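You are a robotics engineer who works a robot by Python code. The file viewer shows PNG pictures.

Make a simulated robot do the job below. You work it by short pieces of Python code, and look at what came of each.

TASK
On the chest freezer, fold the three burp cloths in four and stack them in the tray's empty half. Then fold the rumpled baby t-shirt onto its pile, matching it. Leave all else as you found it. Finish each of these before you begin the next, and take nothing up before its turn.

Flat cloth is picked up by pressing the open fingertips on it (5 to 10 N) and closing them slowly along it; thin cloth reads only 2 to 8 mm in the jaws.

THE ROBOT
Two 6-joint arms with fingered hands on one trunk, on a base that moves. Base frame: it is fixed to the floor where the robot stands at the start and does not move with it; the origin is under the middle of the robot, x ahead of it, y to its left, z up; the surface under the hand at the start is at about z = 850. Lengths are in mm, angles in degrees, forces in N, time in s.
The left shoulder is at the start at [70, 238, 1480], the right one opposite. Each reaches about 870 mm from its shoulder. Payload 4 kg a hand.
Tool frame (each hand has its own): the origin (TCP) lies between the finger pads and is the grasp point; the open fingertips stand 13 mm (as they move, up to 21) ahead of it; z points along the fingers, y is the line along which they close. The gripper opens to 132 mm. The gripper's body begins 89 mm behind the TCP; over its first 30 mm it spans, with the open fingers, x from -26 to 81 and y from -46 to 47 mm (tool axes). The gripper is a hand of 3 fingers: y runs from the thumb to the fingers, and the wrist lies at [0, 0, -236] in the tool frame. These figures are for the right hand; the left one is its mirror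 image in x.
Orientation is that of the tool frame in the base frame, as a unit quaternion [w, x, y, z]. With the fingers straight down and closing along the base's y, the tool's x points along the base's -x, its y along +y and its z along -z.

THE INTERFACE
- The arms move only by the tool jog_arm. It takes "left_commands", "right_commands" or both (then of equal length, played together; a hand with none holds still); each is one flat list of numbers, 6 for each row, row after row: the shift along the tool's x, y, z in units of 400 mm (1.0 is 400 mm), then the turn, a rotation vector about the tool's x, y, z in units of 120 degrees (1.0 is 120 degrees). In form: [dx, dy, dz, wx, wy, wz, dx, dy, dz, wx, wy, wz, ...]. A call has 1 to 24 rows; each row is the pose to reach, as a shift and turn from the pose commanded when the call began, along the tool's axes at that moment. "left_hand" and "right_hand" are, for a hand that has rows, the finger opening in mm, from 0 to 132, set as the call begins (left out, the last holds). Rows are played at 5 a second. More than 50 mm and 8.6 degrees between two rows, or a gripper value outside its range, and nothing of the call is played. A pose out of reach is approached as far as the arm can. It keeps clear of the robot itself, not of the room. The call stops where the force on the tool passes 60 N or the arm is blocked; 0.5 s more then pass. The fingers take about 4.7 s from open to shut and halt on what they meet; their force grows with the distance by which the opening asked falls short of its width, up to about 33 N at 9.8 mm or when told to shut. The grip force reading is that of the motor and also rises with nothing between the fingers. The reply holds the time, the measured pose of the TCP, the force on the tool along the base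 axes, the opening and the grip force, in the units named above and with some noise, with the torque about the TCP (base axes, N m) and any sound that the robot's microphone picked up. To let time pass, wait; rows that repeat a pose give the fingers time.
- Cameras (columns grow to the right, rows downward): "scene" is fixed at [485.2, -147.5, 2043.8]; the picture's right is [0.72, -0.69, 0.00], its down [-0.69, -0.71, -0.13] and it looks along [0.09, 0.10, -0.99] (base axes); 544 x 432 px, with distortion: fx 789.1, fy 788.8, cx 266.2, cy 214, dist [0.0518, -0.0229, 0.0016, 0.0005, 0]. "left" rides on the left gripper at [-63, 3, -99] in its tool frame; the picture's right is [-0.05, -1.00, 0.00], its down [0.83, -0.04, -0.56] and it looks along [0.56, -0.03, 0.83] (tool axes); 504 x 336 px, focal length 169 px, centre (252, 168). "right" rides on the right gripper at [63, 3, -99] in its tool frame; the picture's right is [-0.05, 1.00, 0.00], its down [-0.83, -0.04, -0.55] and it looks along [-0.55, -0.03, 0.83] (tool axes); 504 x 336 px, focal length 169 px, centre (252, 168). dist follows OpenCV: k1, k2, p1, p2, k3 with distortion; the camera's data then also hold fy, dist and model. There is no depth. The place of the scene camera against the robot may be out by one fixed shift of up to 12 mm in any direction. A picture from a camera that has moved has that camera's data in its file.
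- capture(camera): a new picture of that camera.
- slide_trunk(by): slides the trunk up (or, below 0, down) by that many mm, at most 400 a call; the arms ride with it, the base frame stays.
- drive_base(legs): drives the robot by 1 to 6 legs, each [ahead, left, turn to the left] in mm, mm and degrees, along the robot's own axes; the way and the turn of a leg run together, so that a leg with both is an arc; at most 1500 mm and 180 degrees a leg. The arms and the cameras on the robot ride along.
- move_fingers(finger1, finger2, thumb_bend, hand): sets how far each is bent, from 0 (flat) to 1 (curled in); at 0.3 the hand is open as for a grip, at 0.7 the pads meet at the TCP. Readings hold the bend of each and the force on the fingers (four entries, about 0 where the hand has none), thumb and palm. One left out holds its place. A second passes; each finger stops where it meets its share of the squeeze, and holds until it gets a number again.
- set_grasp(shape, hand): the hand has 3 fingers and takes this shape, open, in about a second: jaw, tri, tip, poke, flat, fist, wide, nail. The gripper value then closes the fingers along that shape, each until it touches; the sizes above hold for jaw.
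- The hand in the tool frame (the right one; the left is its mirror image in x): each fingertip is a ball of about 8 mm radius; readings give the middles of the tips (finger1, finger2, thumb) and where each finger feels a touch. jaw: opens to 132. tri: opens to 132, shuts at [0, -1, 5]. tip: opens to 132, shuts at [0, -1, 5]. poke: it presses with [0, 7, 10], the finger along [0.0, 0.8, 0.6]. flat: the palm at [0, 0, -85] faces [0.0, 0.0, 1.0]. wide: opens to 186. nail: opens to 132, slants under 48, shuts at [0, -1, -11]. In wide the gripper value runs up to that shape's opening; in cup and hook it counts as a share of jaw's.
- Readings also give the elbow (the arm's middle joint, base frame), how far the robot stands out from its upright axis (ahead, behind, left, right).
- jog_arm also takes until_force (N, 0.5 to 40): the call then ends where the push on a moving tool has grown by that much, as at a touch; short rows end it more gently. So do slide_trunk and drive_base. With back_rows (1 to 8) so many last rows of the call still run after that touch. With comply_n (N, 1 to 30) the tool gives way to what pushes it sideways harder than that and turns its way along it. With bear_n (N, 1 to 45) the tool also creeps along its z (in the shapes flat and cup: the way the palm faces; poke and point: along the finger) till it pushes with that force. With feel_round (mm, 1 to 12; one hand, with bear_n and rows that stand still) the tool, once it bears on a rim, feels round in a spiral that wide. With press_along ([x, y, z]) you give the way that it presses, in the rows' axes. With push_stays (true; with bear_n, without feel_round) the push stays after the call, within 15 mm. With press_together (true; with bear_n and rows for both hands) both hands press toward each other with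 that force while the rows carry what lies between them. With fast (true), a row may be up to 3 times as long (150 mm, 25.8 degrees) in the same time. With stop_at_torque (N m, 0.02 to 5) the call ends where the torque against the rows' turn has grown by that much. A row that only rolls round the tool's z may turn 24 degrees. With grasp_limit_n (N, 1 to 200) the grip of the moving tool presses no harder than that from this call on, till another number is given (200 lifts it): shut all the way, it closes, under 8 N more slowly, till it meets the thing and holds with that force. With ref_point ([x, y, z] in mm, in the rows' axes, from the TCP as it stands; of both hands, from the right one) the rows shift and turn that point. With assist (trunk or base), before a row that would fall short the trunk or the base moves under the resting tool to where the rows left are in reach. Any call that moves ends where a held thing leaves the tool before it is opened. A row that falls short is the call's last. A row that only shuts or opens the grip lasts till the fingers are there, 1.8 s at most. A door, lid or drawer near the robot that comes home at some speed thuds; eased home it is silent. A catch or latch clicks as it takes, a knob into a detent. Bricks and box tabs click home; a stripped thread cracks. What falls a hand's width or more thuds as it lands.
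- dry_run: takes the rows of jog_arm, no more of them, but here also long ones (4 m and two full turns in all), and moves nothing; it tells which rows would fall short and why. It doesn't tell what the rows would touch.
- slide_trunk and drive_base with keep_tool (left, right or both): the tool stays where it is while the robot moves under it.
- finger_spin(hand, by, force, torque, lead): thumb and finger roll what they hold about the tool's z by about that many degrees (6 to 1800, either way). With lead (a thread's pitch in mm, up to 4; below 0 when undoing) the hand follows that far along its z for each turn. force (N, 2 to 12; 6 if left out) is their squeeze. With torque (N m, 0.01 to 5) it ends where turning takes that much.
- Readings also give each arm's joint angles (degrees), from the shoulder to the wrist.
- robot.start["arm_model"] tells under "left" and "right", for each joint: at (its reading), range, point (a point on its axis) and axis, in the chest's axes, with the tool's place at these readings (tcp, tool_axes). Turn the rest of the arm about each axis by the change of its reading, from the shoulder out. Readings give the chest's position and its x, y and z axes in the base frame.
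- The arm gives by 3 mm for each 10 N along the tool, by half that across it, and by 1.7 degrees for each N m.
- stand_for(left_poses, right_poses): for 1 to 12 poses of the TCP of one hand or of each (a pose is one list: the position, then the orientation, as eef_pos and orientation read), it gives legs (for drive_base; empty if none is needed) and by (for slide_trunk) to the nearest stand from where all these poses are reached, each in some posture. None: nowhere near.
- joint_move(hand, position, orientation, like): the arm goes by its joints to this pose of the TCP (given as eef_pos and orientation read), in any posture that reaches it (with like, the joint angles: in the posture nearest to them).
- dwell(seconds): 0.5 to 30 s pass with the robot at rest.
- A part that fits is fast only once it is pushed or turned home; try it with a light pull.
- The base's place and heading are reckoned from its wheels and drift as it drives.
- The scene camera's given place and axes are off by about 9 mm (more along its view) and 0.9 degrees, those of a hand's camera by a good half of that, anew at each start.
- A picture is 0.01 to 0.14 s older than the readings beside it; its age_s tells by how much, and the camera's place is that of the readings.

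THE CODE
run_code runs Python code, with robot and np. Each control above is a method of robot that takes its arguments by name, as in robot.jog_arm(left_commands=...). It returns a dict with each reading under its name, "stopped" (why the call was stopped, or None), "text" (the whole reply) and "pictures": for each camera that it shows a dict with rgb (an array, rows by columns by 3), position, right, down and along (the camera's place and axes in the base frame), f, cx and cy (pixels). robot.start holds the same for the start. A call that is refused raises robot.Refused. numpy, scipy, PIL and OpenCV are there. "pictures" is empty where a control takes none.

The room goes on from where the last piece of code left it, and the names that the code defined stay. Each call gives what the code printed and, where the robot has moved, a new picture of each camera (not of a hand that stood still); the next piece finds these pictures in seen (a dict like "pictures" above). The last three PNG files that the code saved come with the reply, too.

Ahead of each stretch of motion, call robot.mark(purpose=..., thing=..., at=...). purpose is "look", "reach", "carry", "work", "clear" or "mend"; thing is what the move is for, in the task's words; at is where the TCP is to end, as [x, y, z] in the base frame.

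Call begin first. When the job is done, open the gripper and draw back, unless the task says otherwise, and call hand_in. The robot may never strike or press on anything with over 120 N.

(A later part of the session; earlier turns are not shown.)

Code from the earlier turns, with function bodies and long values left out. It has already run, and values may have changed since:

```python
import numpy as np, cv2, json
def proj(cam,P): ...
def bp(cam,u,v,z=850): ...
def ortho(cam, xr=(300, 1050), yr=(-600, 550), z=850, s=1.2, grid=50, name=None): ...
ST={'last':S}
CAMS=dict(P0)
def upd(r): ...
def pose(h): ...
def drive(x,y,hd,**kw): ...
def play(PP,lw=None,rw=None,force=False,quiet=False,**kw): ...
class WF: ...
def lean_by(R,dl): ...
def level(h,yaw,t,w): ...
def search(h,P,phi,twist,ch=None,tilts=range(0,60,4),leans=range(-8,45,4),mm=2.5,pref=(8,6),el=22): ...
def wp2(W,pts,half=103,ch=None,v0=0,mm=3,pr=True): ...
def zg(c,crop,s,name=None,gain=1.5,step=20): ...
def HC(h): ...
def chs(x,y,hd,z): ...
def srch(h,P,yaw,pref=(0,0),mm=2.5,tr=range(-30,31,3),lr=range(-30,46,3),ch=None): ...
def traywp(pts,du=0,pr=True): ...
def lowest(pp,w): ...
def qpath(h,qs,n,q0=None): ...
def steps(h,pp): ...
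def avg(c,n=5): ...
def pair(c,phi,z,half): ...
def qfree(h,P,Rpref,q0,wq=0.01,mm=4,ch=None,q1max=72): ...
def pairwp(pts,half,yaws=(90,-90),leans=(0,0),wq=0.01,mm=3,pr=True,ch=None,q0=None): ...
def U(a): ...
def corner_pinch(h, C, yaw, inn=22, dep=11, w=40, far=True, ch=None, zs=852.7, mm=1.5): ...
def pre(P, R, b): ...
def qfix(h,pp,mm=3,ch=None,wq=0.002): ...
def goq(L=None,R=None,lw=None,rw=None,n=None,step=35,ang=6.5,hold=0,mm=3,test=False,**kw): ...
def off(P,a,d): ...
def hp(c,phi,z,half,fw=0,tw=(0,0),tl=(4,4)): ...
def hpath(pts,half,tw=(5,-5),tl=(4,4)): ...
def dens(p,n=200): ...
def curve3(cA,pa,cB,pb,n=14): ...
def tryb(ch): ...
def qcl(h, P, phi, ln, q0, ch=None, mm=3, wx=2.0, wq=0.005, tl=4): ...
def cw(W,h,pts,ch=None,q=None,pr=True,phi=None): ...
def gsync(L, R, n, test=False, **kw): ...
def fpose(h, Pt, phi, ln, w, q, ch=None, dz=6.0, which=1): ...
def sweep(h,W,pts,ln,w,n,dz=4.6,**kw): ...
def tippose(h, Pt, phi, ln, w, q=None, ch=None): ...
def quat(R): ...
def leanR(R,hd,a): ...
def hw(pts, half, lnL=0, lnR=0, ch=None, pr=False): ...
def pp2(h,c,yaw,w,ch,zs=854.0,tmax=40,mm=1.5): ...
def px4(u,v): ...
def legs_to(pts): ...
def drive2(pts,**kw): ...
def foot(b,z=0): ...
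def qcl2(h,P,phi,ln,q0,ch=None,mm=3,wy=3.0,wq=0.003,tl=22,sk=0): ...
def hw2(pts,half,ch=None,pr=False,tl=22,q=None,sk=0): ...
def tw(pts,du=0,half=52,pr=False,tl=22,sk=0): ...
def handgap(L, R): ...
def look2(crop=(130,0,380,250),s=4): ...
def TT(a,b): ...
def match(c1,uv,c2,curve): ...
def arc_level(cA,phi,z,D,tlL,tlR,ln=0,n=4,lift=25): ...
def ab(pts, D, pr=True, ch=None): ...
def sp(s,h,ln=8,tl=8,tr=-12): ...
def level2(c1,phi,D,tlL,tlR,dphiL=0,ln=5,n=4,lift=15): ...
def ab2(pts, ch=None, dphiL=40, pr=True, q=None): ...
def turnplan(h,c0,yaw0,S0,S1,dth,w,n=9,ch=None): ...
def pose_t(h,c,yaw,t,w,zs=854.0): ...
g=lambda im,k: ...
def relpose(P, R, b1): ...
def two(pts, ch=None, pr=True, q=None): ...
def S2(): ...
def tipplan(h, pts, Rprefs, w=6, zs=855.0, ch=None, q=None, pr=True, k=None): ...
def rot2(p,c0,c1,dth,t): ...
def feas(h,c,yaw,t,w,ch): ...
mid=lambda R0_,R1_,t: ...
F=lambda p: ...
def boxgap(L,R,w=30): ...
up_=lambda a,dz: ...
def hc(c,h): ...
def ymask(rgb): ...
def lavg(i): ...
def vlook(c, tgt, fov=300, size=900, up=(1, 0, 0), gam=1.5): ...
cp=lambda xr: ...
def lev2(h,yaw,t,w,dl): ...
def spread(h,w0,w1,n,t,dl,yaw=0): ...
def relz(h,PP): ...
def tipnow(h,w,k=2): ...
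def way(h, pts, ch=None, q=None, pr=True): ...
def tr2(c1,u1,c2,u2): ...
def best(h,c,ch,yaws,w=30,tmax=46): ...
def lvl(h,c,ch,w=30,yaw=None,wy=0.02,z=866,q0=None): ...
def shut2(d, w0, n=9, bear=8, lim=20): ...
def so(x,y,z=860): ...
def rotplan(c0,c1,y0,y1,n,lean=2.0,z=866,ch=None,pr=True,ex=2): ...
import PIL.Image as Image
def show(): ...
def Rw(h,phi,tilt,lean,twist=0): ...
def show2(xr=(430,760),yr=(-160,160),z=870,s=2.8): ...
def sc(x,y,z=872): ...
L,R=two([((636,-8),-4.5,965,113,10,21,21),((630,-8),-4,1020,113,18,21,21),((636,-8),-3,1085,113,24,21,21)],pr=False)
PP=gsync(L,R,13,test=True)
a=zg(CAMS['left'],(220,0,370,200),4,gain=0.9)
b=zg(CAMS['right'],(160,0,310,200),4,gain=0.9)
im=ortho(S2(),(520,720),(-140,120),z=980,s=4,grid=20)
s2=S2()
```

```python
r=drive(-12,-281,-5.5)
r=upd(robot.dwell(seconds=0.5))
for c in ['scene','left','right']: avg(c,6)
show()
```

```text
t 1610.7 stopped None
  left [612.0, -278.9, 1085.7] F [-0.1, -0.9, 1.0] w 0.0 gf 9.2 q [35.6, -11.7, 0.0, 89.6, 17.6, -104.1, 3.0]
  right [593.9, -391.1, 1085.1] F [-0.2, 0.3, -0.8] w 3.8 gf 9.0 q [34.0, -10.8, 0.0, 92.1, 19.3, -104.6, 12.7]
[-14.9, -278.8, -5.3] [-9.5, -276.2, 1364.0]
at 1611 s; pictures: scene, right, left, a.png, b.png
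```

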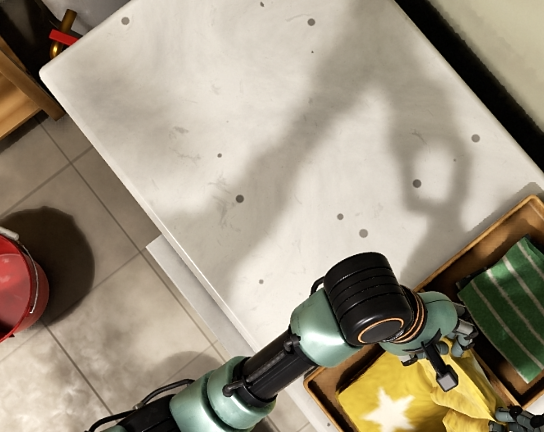

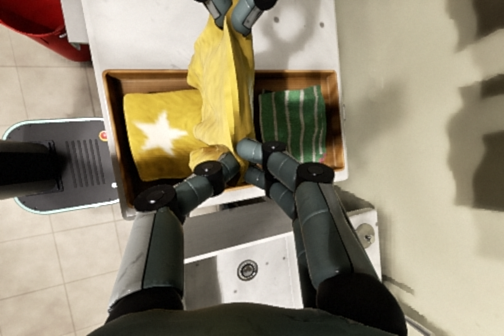

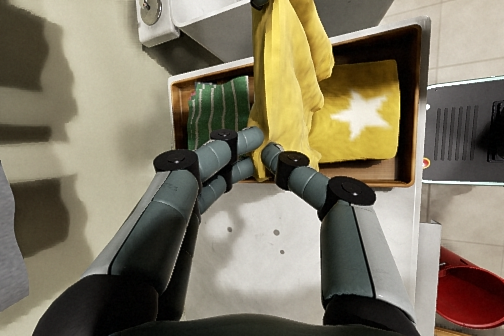

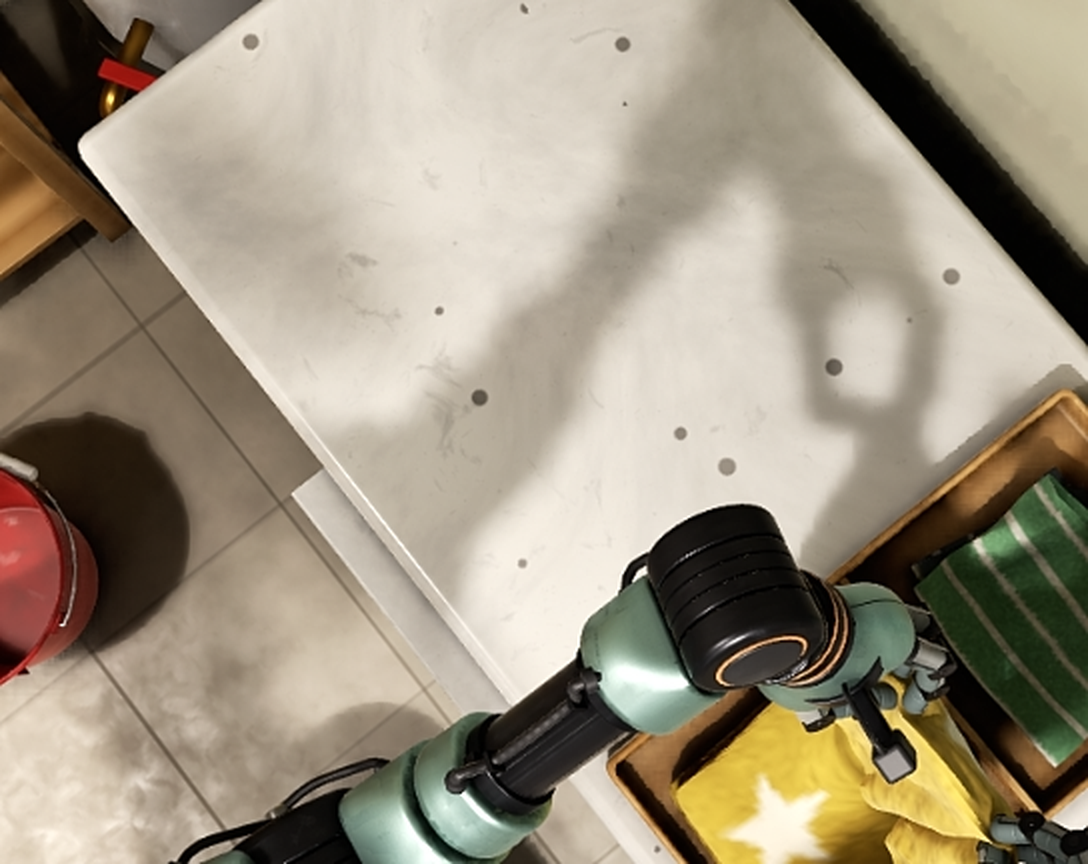

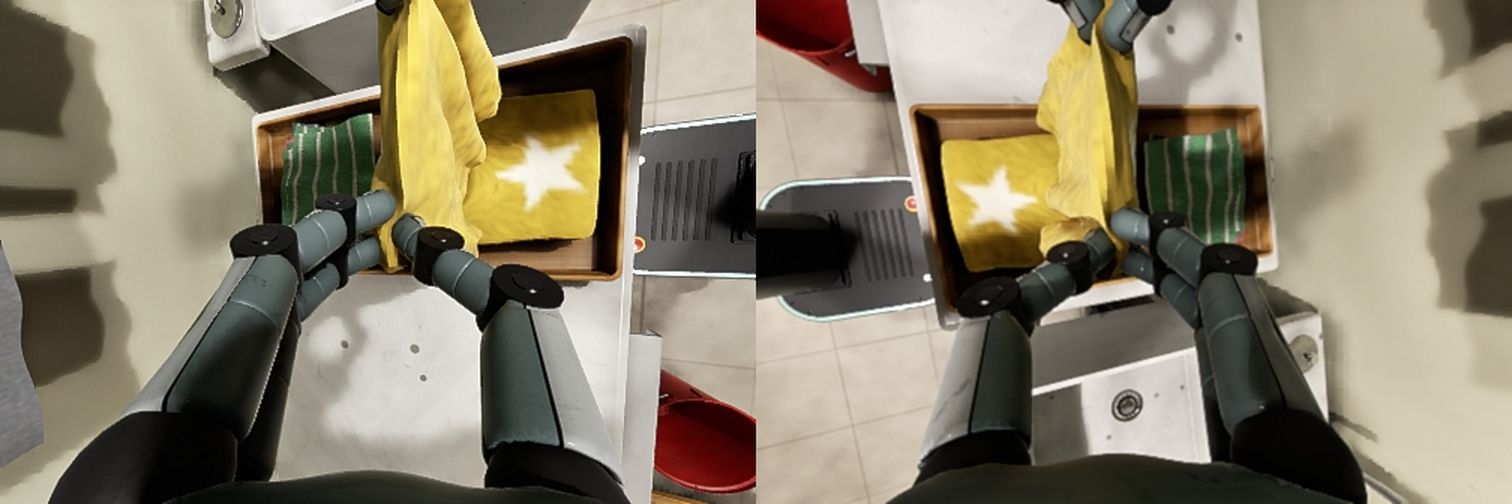

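```python
a=zg(CAMS['left'],(300,40,420,180),6,gain=1.0,step=10); b=zg(CAMS['right'],(100,60,220,200),6,gain=1.0,step=10)
Image.fromarray(np.hstack([a,b])).save('b.png')
ims=[ortho(c,(420,720),(-450,-220),z=905,s=2.6,grid=50) for c in (HC('left'),HC('right'),S2())]
Image.fromarray(np.hstack(ims)).save('a.png')
```

```text
at 1611 s; pictures: b.png, a.png
```

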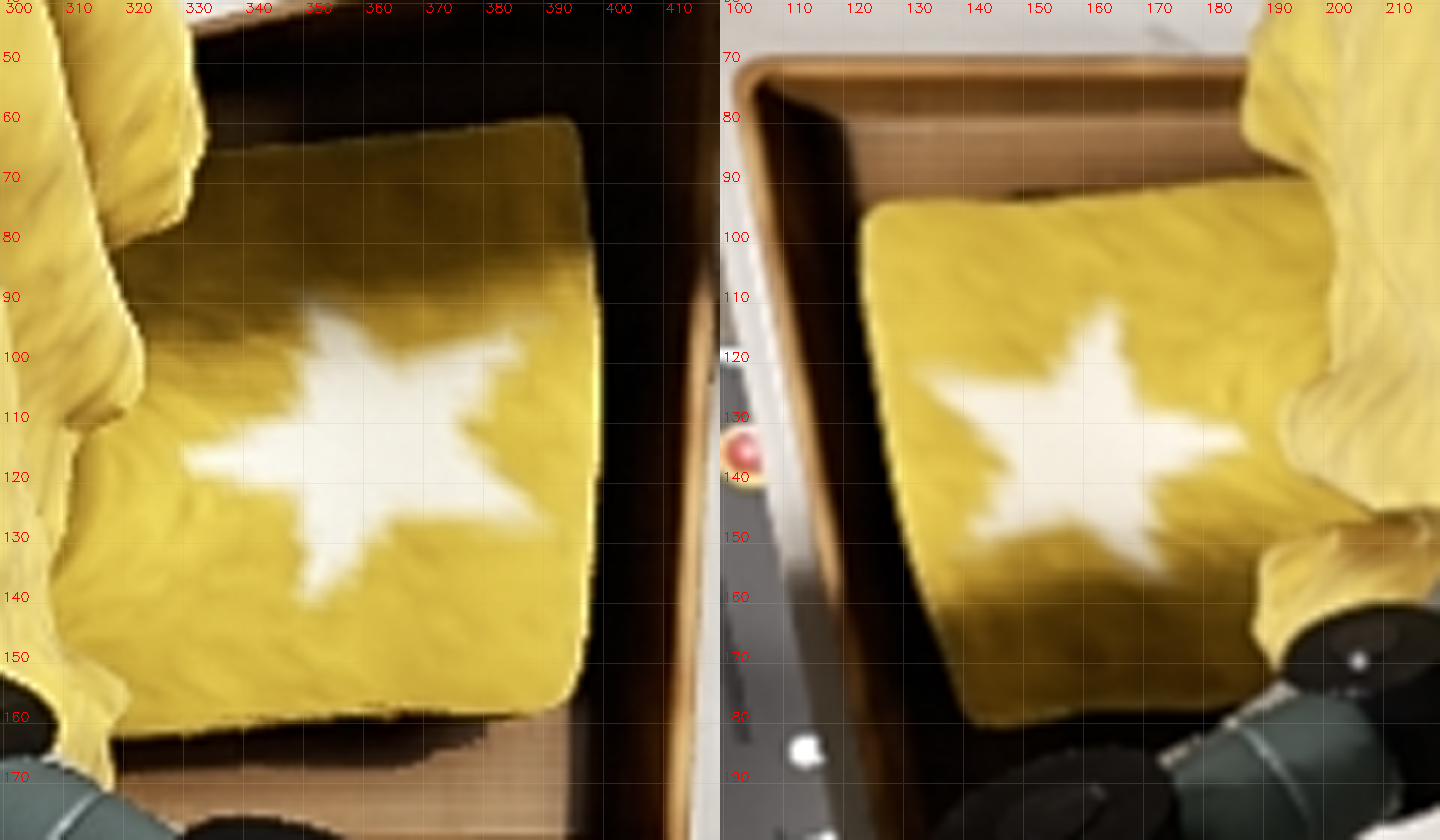

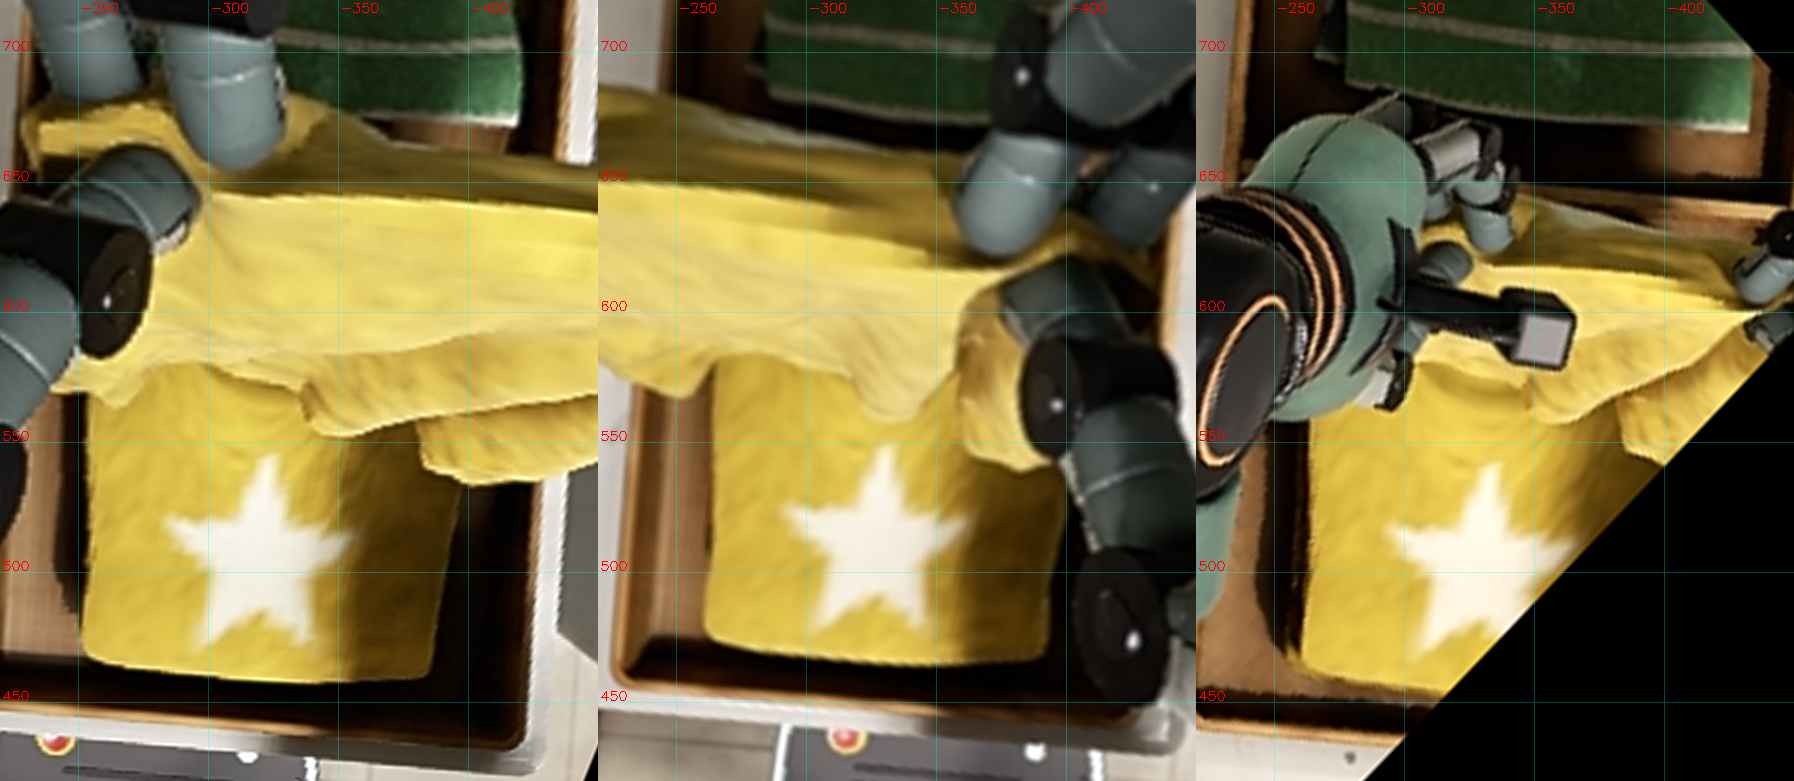

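```python
s2=S2(); Lc,Rc=HC('left'),HC('right'); print(Lc['position'],Rc['position'])
F=[('star top',(541,-334),(329.5,116),(187.5,132.5)),('star left',(517,-292.5),(351,140),(165,109.5)),('star right',(512,-368),(352,90),(174.5,156)),('star bl',(469,-306),(390,127),(131.5,121)),('corner L',(463,-263),(394,156.5),(124.5,94)),('corner R',None,(395,60),(141,180))]
for nm,xy,l,r_ in F:
    o=[tr2(Lc,l,Rc,r_)]
    if xy: uv=proj(s2,np.array([xy[0],xy[1],905.])); o+=[tr2(s2,uv,Lc,l),tr2(s2,uv,Rc,r_)]
    print(nm,o)
# the spots on the lid: scene against left hand camera
for uvs,l in [((363.3,233.2),(277.5,232.5)),((340.3,216.7),(282.3,252.3)),((416.8,183.7),(230,229.5))]:
    print(bp(s2,*uvs,851).round(1),bp(Lc,*l,851).round(1))
```

```text
[ 570.8 -282.2 1196.1] [ 563.9 -381.1 1197.9]
star top [(array([ 546., -327.,  884.]), np.float64(4.5)), (array([ 543., -331.,  893.]), np.float64(10.9)), (array([ 545., -333.,  906.]), np.float64(9.3))]
star left [(array([ 519., -284.,  885.]), np.float64(6.6)), (array([ 519., -287.,  916.]), np.float64(9.0)), (array([ 521., -291.,  903.]), np.float64(8.5))]
star right [(array([ 514., -362.,  884.]), np.float64(9.9)), (array([ 512., -364.,  895.]), np.float64(11.7)), (array([ 517., -366.,  899.]), np.float64(10.5))]
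star bl [(array([ 468., -296.,  889.]), np.float64(5.9)), (array([ 471., -300.,  912.]), np.float64(10.9)), (array([ 472., -303.,  906.]), np.float64(8.7))]
corner L [(array([ 466., -252.,  886.]), np.float64(9.1)), (array([ 466., -258.,  908.]), np.float64(11.1)), (array([ 469., -261.,  897.]), np.float64(12.8))]
corner R [(array([ 457., -390.,  886.]), np.float64(7.4))]
[ 663.2 -123.9  851. ] [ 663.6 -103.8  851. ]
[655.8 -81.7 851. ] [657.9 -59.6 851. ]
[ 775.8 -126.6  851. ] [ 779.9 -104.8  851. ]
at 1611 s; pictures: none, as the robot has not moved
```

```python
ims=[ortho(c,(420,930),(-260,-20),z=851,s=2.2,grid=50) for c in (HC('left'),HC('right'),S2())]
Image.fromarray(np.hstack(ims)).save('a.png')
```

```text
at 1611 s; pictures: a.png
```

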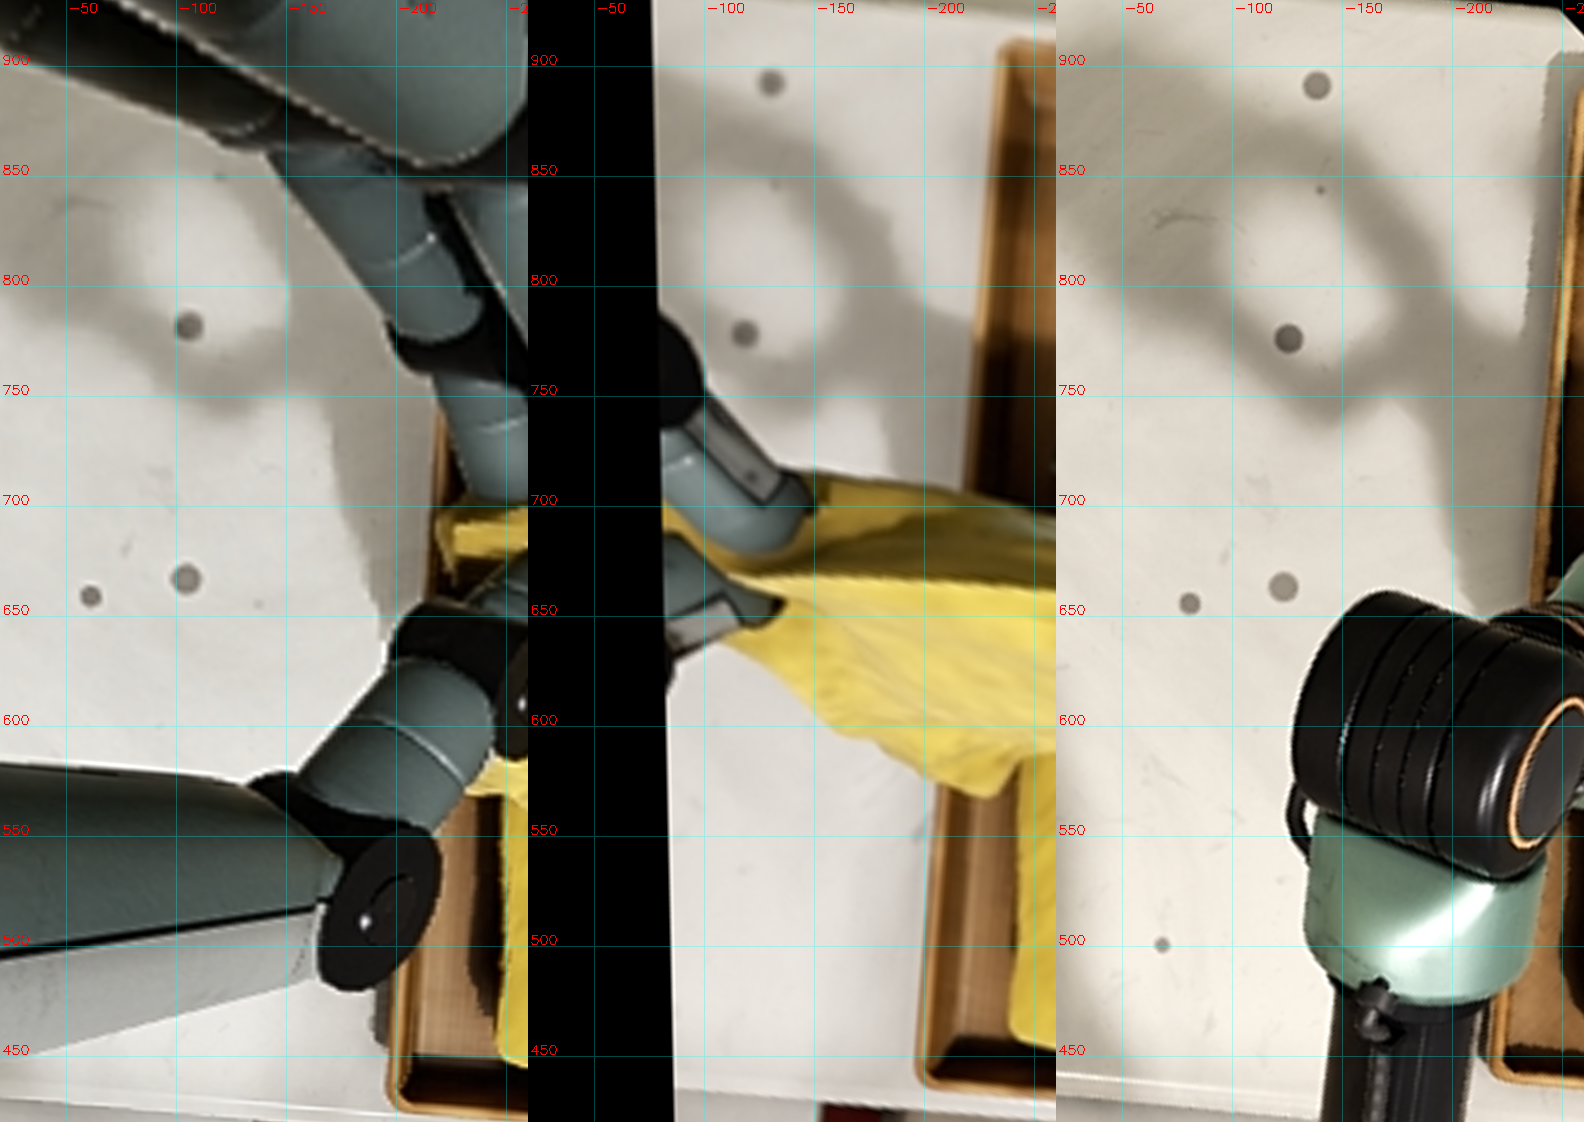

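```python
xr=(560,660);yr=(-420,-250);s=6
im=ortho(S2(),xr,yr,z=1083,s=s,grid=20).copy()
for h in('left','right'):
    P,R=pose(h)
    for t in ST['last'][h+'_fingertips']:
        p=P+R@np.array(t); uv=proj(S2(),p); p2=bp(S2(),*np.ravel(uv)[:2],1083)
        cv2.circle(im,(int((yr[1]-p2[1])*s),int((xr[1]-p2[0])*s)),8*s,(0,0,255),2); print(h,p.round(1))
Image.fromarray(im).save('a.png')
```

```text
left [ 610.4 -291.1 1087. ]
left [ 620.7 -271.4 1077.1]
left [ 600.2 -278.  1077.5]
right [ 596.  -378.4 1087.9]
right [ 598.1 -400.4 1077.1]
right [ 580.7 -386.3 1077.5]
at 1611 s; pictures: a.png
```

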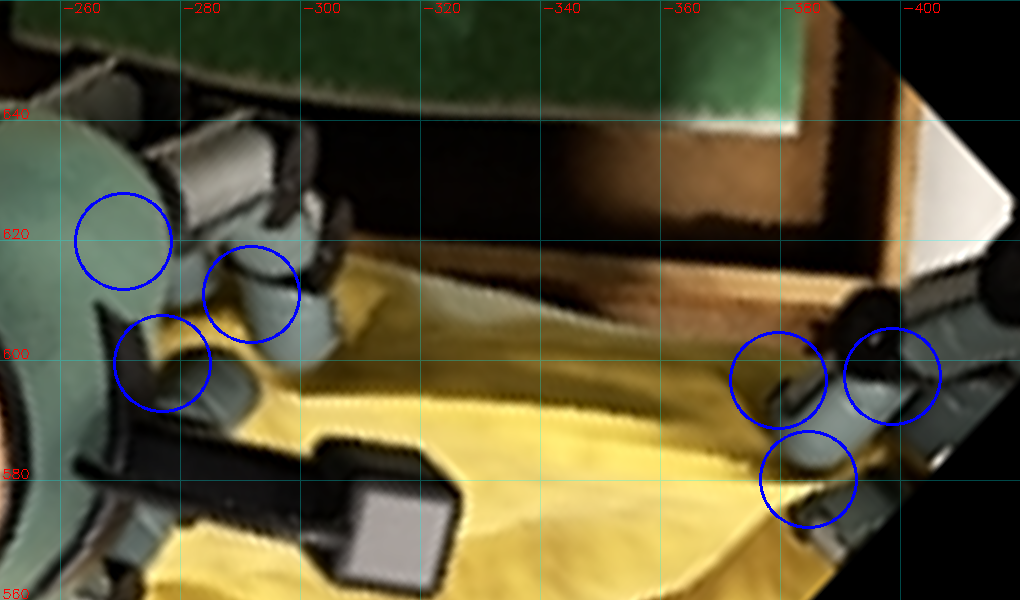

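```python
PF=WF((459,-323),-4); ZP=898
print(PF.inv((pose('left')[0]+pose('right')[0])/2))
lay1=[(195,184,24),(230,172,25),(228,152,26),(205,134,27),(172,127,30),(145,124,34)]
L,R=two([(PF.p(v,0,0),-3,ZP+z,113,ln,21,21) for v,z,ln in lay1])
PP=gsync(L,R,16,test=True)
for h in PP: PP[h]+=[PP[h][-1]]*1
r=play(PP)
for c in ['scene','left','right']: avg(c,5)
def show3(z=900):
    im=ortho(S2(),(420,780),(-470,-200),z=z,s=2.6,grid=50); Image.fromarray(g(im,0.8)).save('a.png')
    a=np.hstack([np.clip(CAMS[c]['rgb'],0,255).astype('uint8') for c in ['left','right']])
    Image.fromarray(g(a,0.85)).resize((a.shape[1]*7//4,a.shape[0]*7//4),Image.LANCZOS).save('b.png')
show3()
```

```text
[ 144.59408165   -1.31683448 1085.3       ]
[ 656. -280. 1082.] [41, -13, 0, 79, 11, -96, 8] [ 0.34 -0.4  -0.85] | [ 651. -393. 1082.] [42, -13, 0, 78, 10, -96, 3] [ 0.37  0.37 -0.85]
[ 691. -283. 1070.] [44, -13, 0, 71, 8, -88, 6] [ 0.39 -0.36 -0.85] | [ 685. -395. 1070.] [46, -12, 0, 67, 11, -88, 2] [ 0.4   0.36 -0.85]
[ 689. -282. 1050.] [42, -13, 0, 71, 8, -85, 5] [ 0.41 -0.36 -0.84] | [ 683. -395. 1050.] [44, -12, 0, 67, 11, -85, 1] [ 0.41  0.36 -0.84]
[ 666. -281. 1032.] [37, -12, 0, 75, 12, -87, 4] [ 0.38 -0.41 -0.83] | [ 661. -394. 1032.] [38, -12, 0, 74, 12, -86, 0] [ 0.41  0.38 -0.83]
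[ 634. -279. 1025.] [30, -10, 0, 84, 19, -88, 3] [ 0.36 -0.5  -0.79] | [ 628. -391. 1025.] [31, -10, 0, 83, 18, -88, -2] [ 0.4   0.46 -0.79]
[ 607. -277. 1022.] [24, -8, 0, 91, 26, -88, 1] [ 0.36 -0.57 -0.73] | [ 601. -390. 1022.] [25, -8, 0, 90, 25, -88, -4] [ 0.41  0.53 -0.74]
dist [114, 113, 113, 113, 113, 113, 113, 113, 113, 113, 113, 113, 113, 113, 113, 113] (np.float64(17.4), np.float64(2.3)) (np.float64(17.6), np.float64(2.8)) low 1006 1006
NOTE ["left joints allow a turn about the tool's z of: [170.0, -170.0]", "right joints allow a turn about the tool's z of: [170.0, -160.0]"]
t 1615.2 stopped None
  left [606.6, -277.0, 1022.1] F [0.2, -0.7, 0.8] w 0.0 gf 8.3 q [23.9, -8.5, 0.0, 91.9, 25.6, -88.3, 1.0]
  right [600.3, -389.4, 1022.2] F [0.2, 0.7, -0.7] w 3.8 gf 8.8 q [24.8, -8.5, 0.0, 91.0, 24.5, -88.6, -3.6]
at 1615 s; pictures: scene, right, left, a.png, b.png
```

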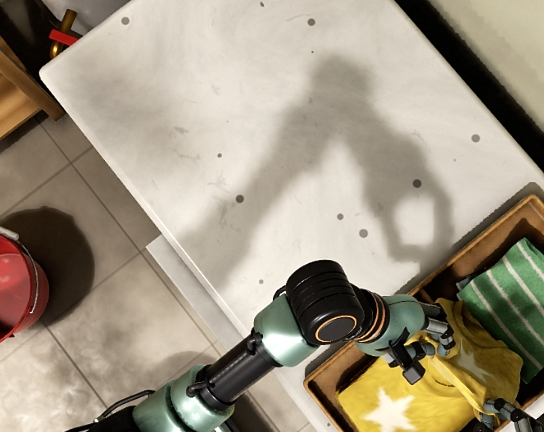

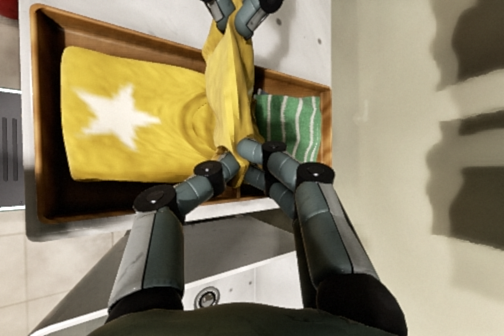

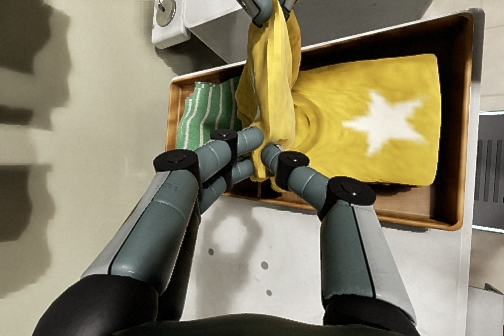

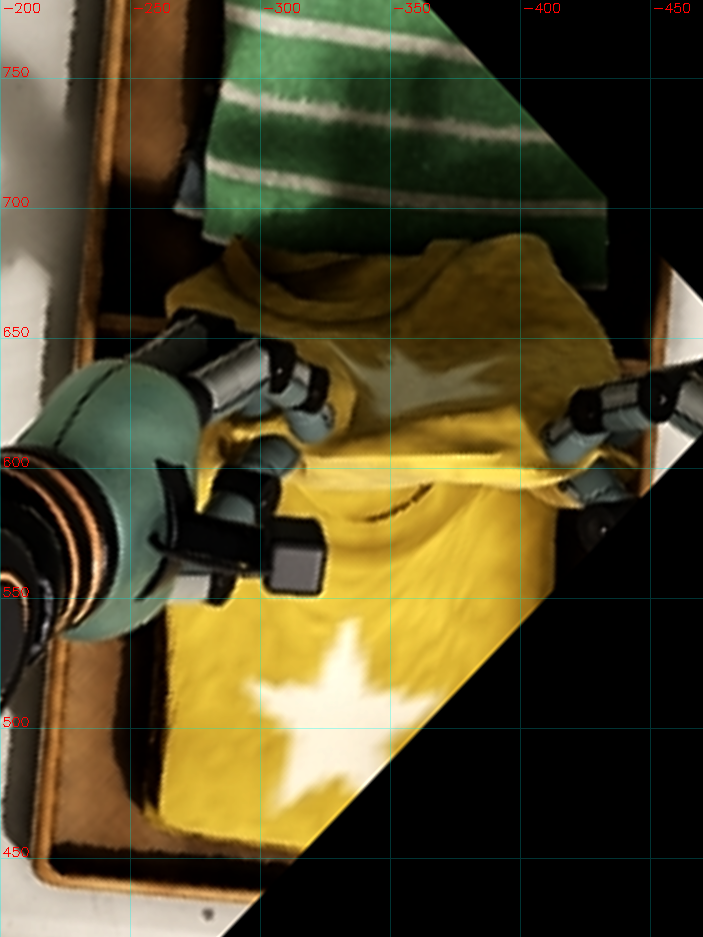

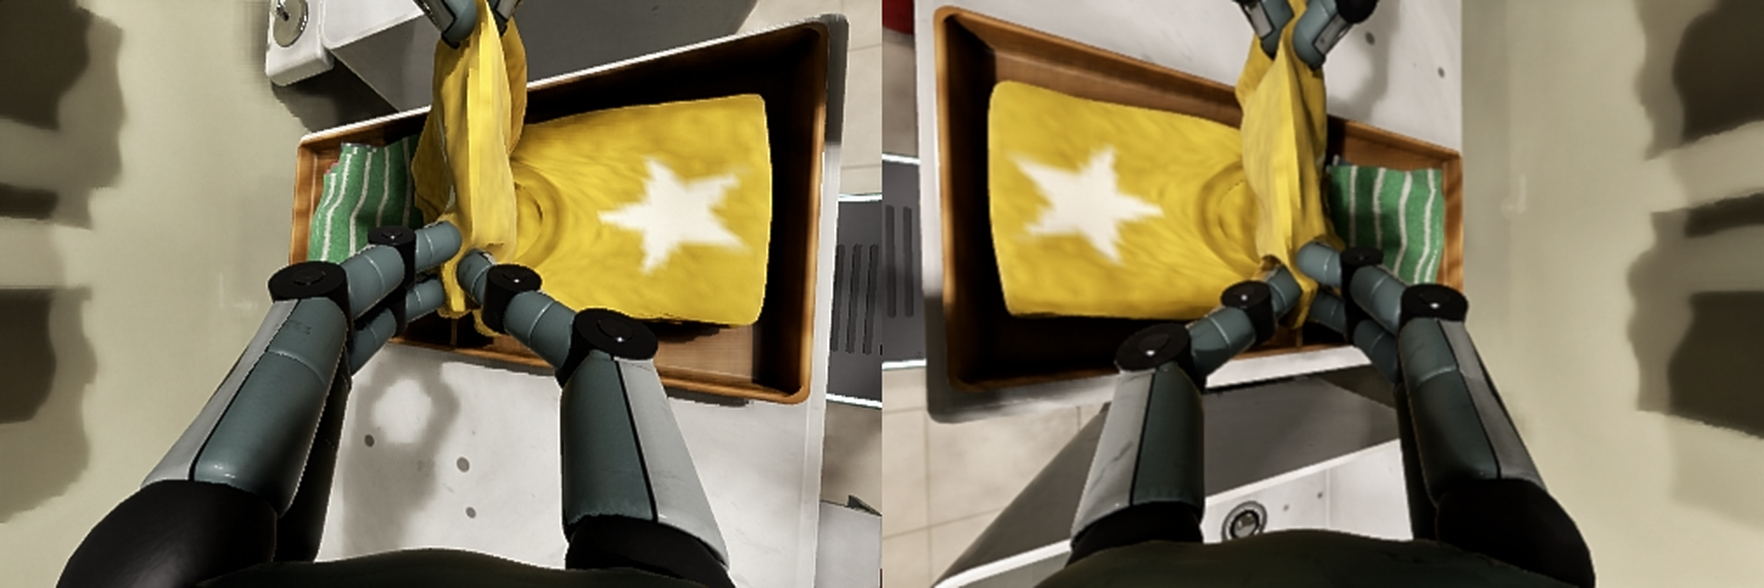

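```python
lay2=[(115,115,38),(85,96,45)]
L,R=two([(PF.p(v,0,0),-3,ZP+z,113,ln,21,21) for v,z,ln in lay2])
PP=gsync(L,R,7,test=True)
r=play(PP)
for c in ['scene','left','right']: avg(c,5)
show3()
```

```text
[ 577. -274. 1013.] [14, -7, 0, 99, 33, -81, -6] [ 0.44 -0.64 -0.63] | [ 571. -388. 1013.] [15, -7, 0, 98, 31, -82, -10] [ 0.48  0.59 -0.65]
[ 547. -272.  994.] [3, -7, 0, 105, 37, -71, -17] [ 0.52 -0.66 -0.54] | [ 541. -385.  994.] [5, -7, 0, 105, 35, -72, -19] [ 0.57  0.6  -0.56]
dist [113, 113, 113, 113, 113, 113, 113] (np.float64(11.6), np.float64(3.3)) (np.float64(11.6), np.float64(3.1)) low 976 976
NOTE ["left joints allow a turn about the tool's z of: [150.0, -190.0]", "right joints allow a turn about the tool's z of: [190.0, -150.0]"]
t 1617.2 stopped None
  left [546.7, -272.3, 994.5] F [0.2, -0.3, 0.4] w 0.0 gf 9.3 q [3.4, -7.3, 0.0, 105.9, 35.9, -71.5, -16.8]
  right [540.9, -385.3, 994.1] F [0.2, 0.7, -0.6] w 3.8 gf 8.9 q [4.2, -7.1, 0.0, 105.6, 34.6, -72.0, -19.0]
at 1617 s; pictures: scene, right, left, a.png, b.png
```

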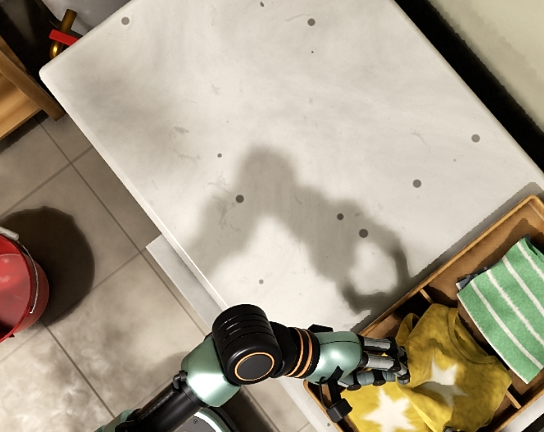

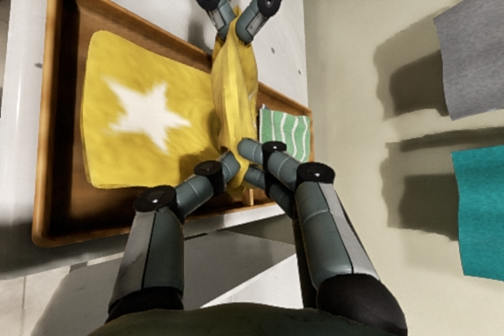

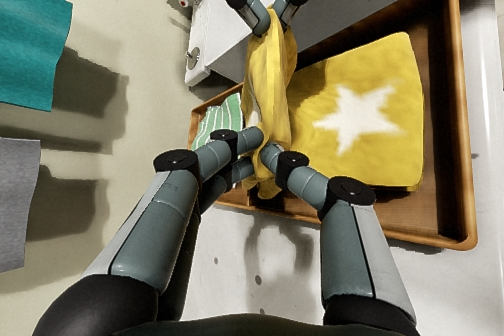

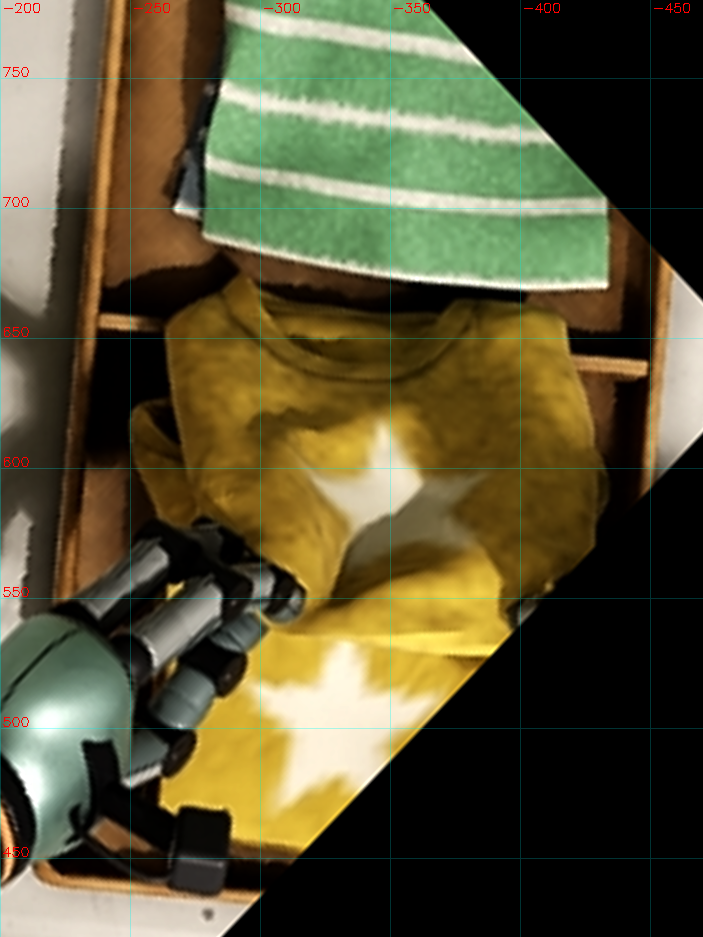

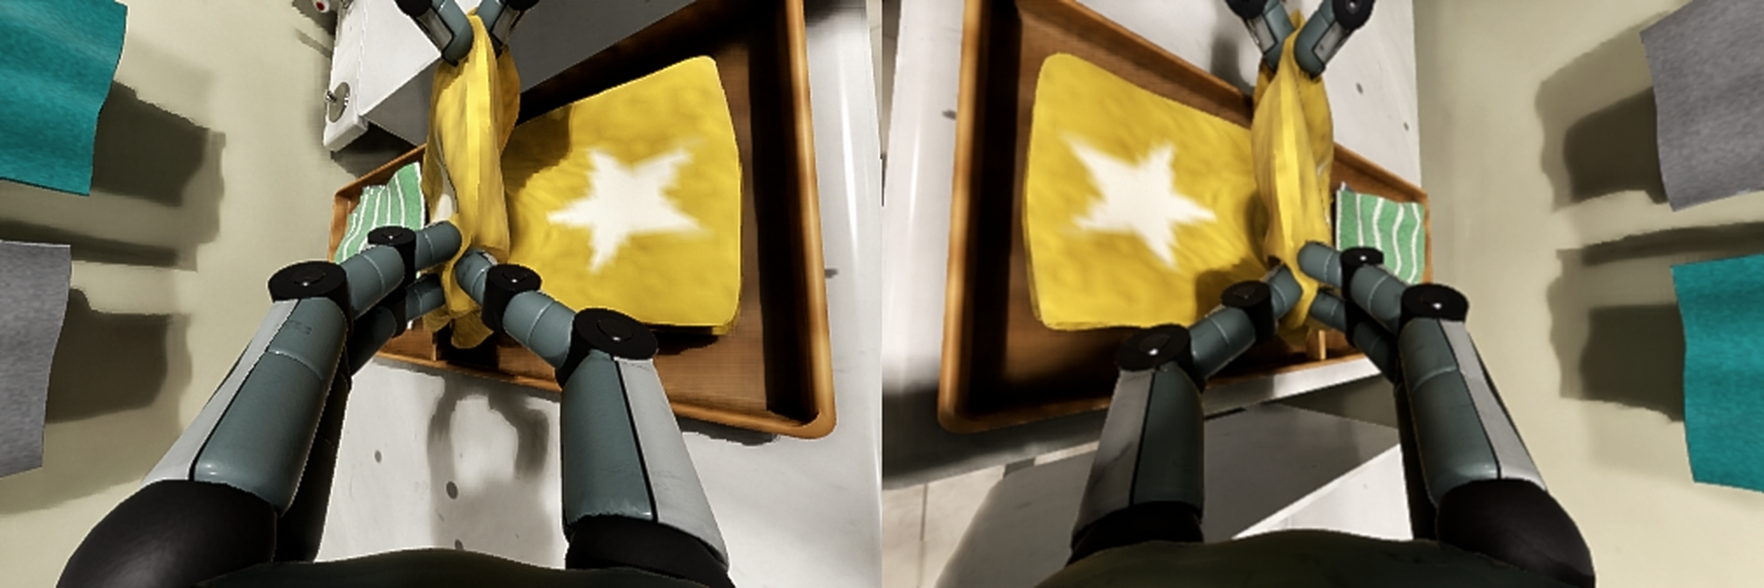

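```python
lay3=[(55,74,52),(28,52,56),(12,34,58)]
L,R=two([(PF.p(v,0,0),-3,ZP+z,113,ln,21,21) for v,z,ln in lay3])
PP=gsync(L,R,9,test=True)
for h in PP: PP[h]+=[PP[h][-1]]*1
r=play(PP)
for c in ['scene','left','right']: avg(c,5)
show3(910)
```

```text
[ 517. -270.  972.] [-5, -7, 0, 107, 42, -62, -29] [ 0.58 -0.67 -0.46] | [ 511. -383.  972.] [-5, -7, 0, 107, 40, -62, -30] [ 0.63  0.6  -0.49]
[ 490. -268.  950.] [-12, -7, 0, 107, 48, -55, -40] [ 0.62 -0.67 -0.41] | [ 484. -381.  950.] [-11, -7, 0, 108, 45, -55, -39] [ 0.67  0.6  -0.44]
[ 474. -267.  932.] [-16, -7, 0, 106, 53, -50, -47] [ 0.64 -0.67 -0.38] | [ 468. -380.  932.] [-15, -7, 0, 107, 49, -51, -46] [ 0.69  0.59 -0.41]
dist [113, 113, 113, 113, 113, 113, 113, 113, 113] (np.float64(13.4), np.float64(2.4)) (np.float64(13.4), np.float64(2.2)) low 913 913
NOTE ["left joints allow a turn about the tool's z of: [120.0, -220.0]", "right joints allow a turn about the tool's z of: [210.0, -120.0]"]
t 1620.0 stopped None
  left [474.5, -266.9, 931.2] F [0.4, -0.7, 1.1] w 0.0 gf 9.0 q [-15.7, -6.9, 0.0, 106.1, 53.8, -50.4, -48.0]
  right [467.6, -380.6, 931.3] F [0.5, 1.0, -0.3] w 3.8 gf 8.7 q [-15.3, -6.7, 0.0, 107.4, 49.4, -51.3, -46.0]
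at 1622 s; pictures: scene, right, left, a.png, b.png
```

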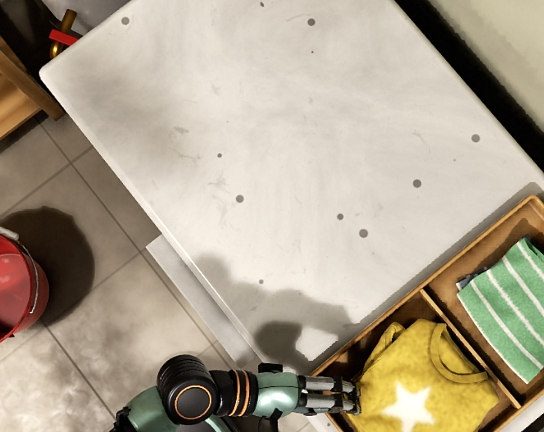

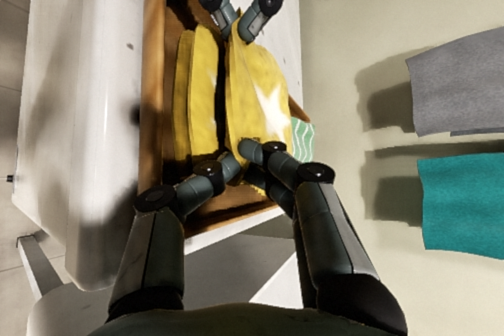

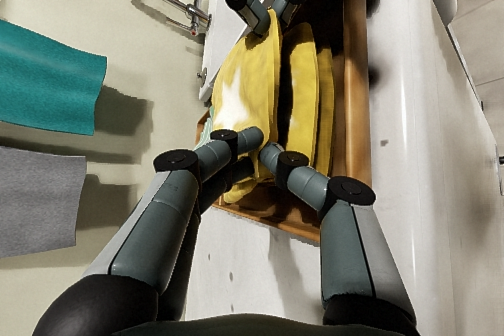

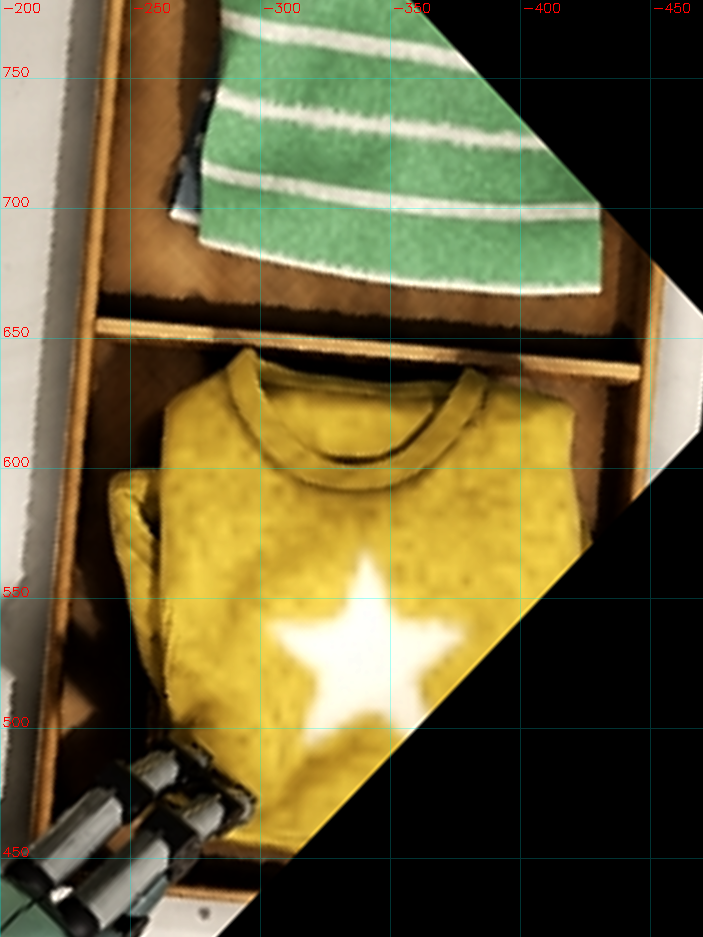

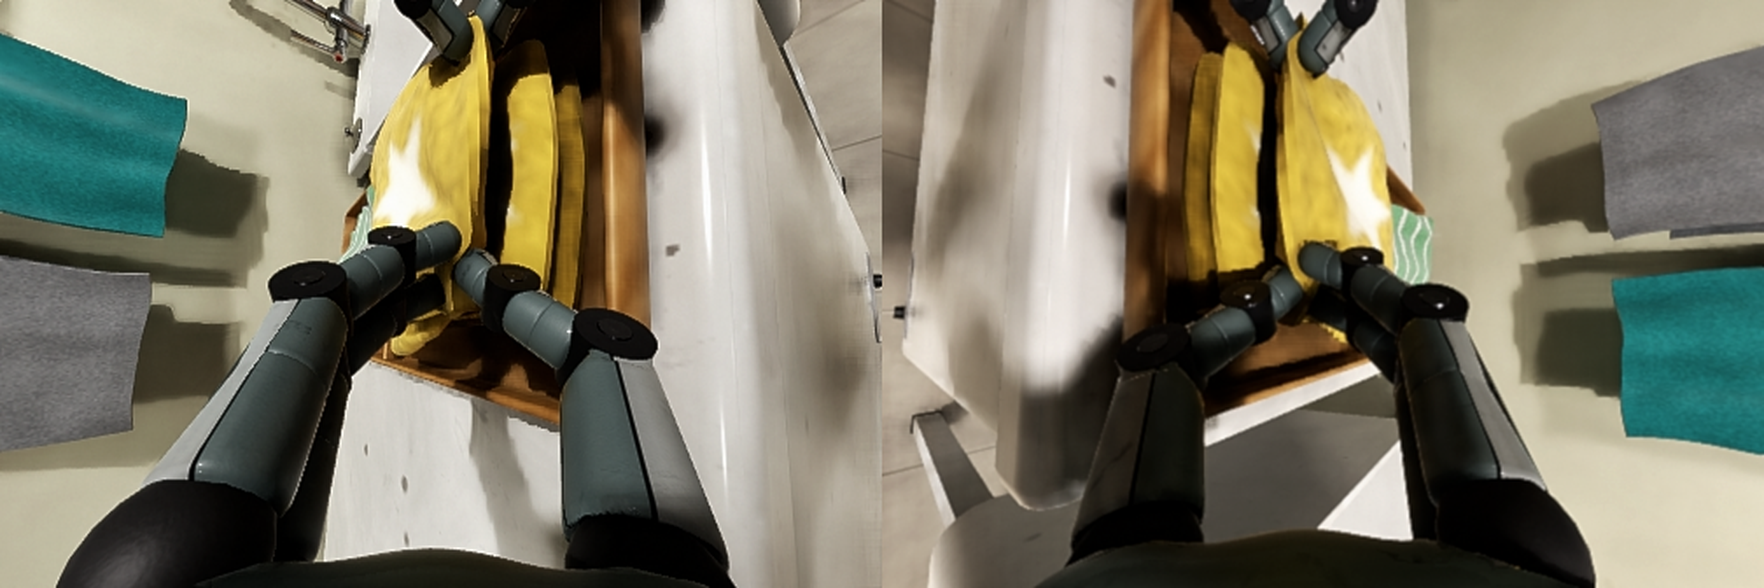

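```python
L,R=two([(PF.p(4,-1,0),-3,ZP+28,113,58,21,21)],pr=False)
PP=gsync(L,R,3,test=True)
r=play(PP,quiet=True)
robot.mark(purpose='clear',thing="baby t-shirt, on its pile",at=[430,-230,965])
PP={}
for h in ('left','right'):
    P,R=pose(h)
    PP[h]=[(P+[0,0,1],R),(P+[0,0,2],R),(P+[0,0,3],R),(P+[0,0,3],R),(P+[-1,0,3],R)]
r=play(PP,lw=22,rw=22,force=True)
for c in ['scene','left','right']: avg(c,5)
show3(920)
```

```text
dist [114, 113, 113] (np.float64(4.1), np.float64(0.0)) (np.float64(3.8), np.float64(0.4)) low 907 907
NOTE ["left joints allow a turn about the tool's z of: [120.0, -220.0]", "right joints allow a turn about the tool's z of: [220.0, -120.0]"]
t 1627.6 stopped None
  left [464.5, -268.0, 929.4] F [0.6, -0.2, 0.8] w 23.8 gf 0.1 q [-17.4, -7.5, 0.0, 107.0, 53.9, -50.3, -49.1]
  right [459.4, -380.5, 929.5] F [0.0, 0.5, 0.0] w 22.8 gf 0.0 q [-17.3, -7.3, 0.0, 108.3, 49.7, -49.8, -47.3]
at 1629 s; pictures: scene, right, left, a.png, b.png
```

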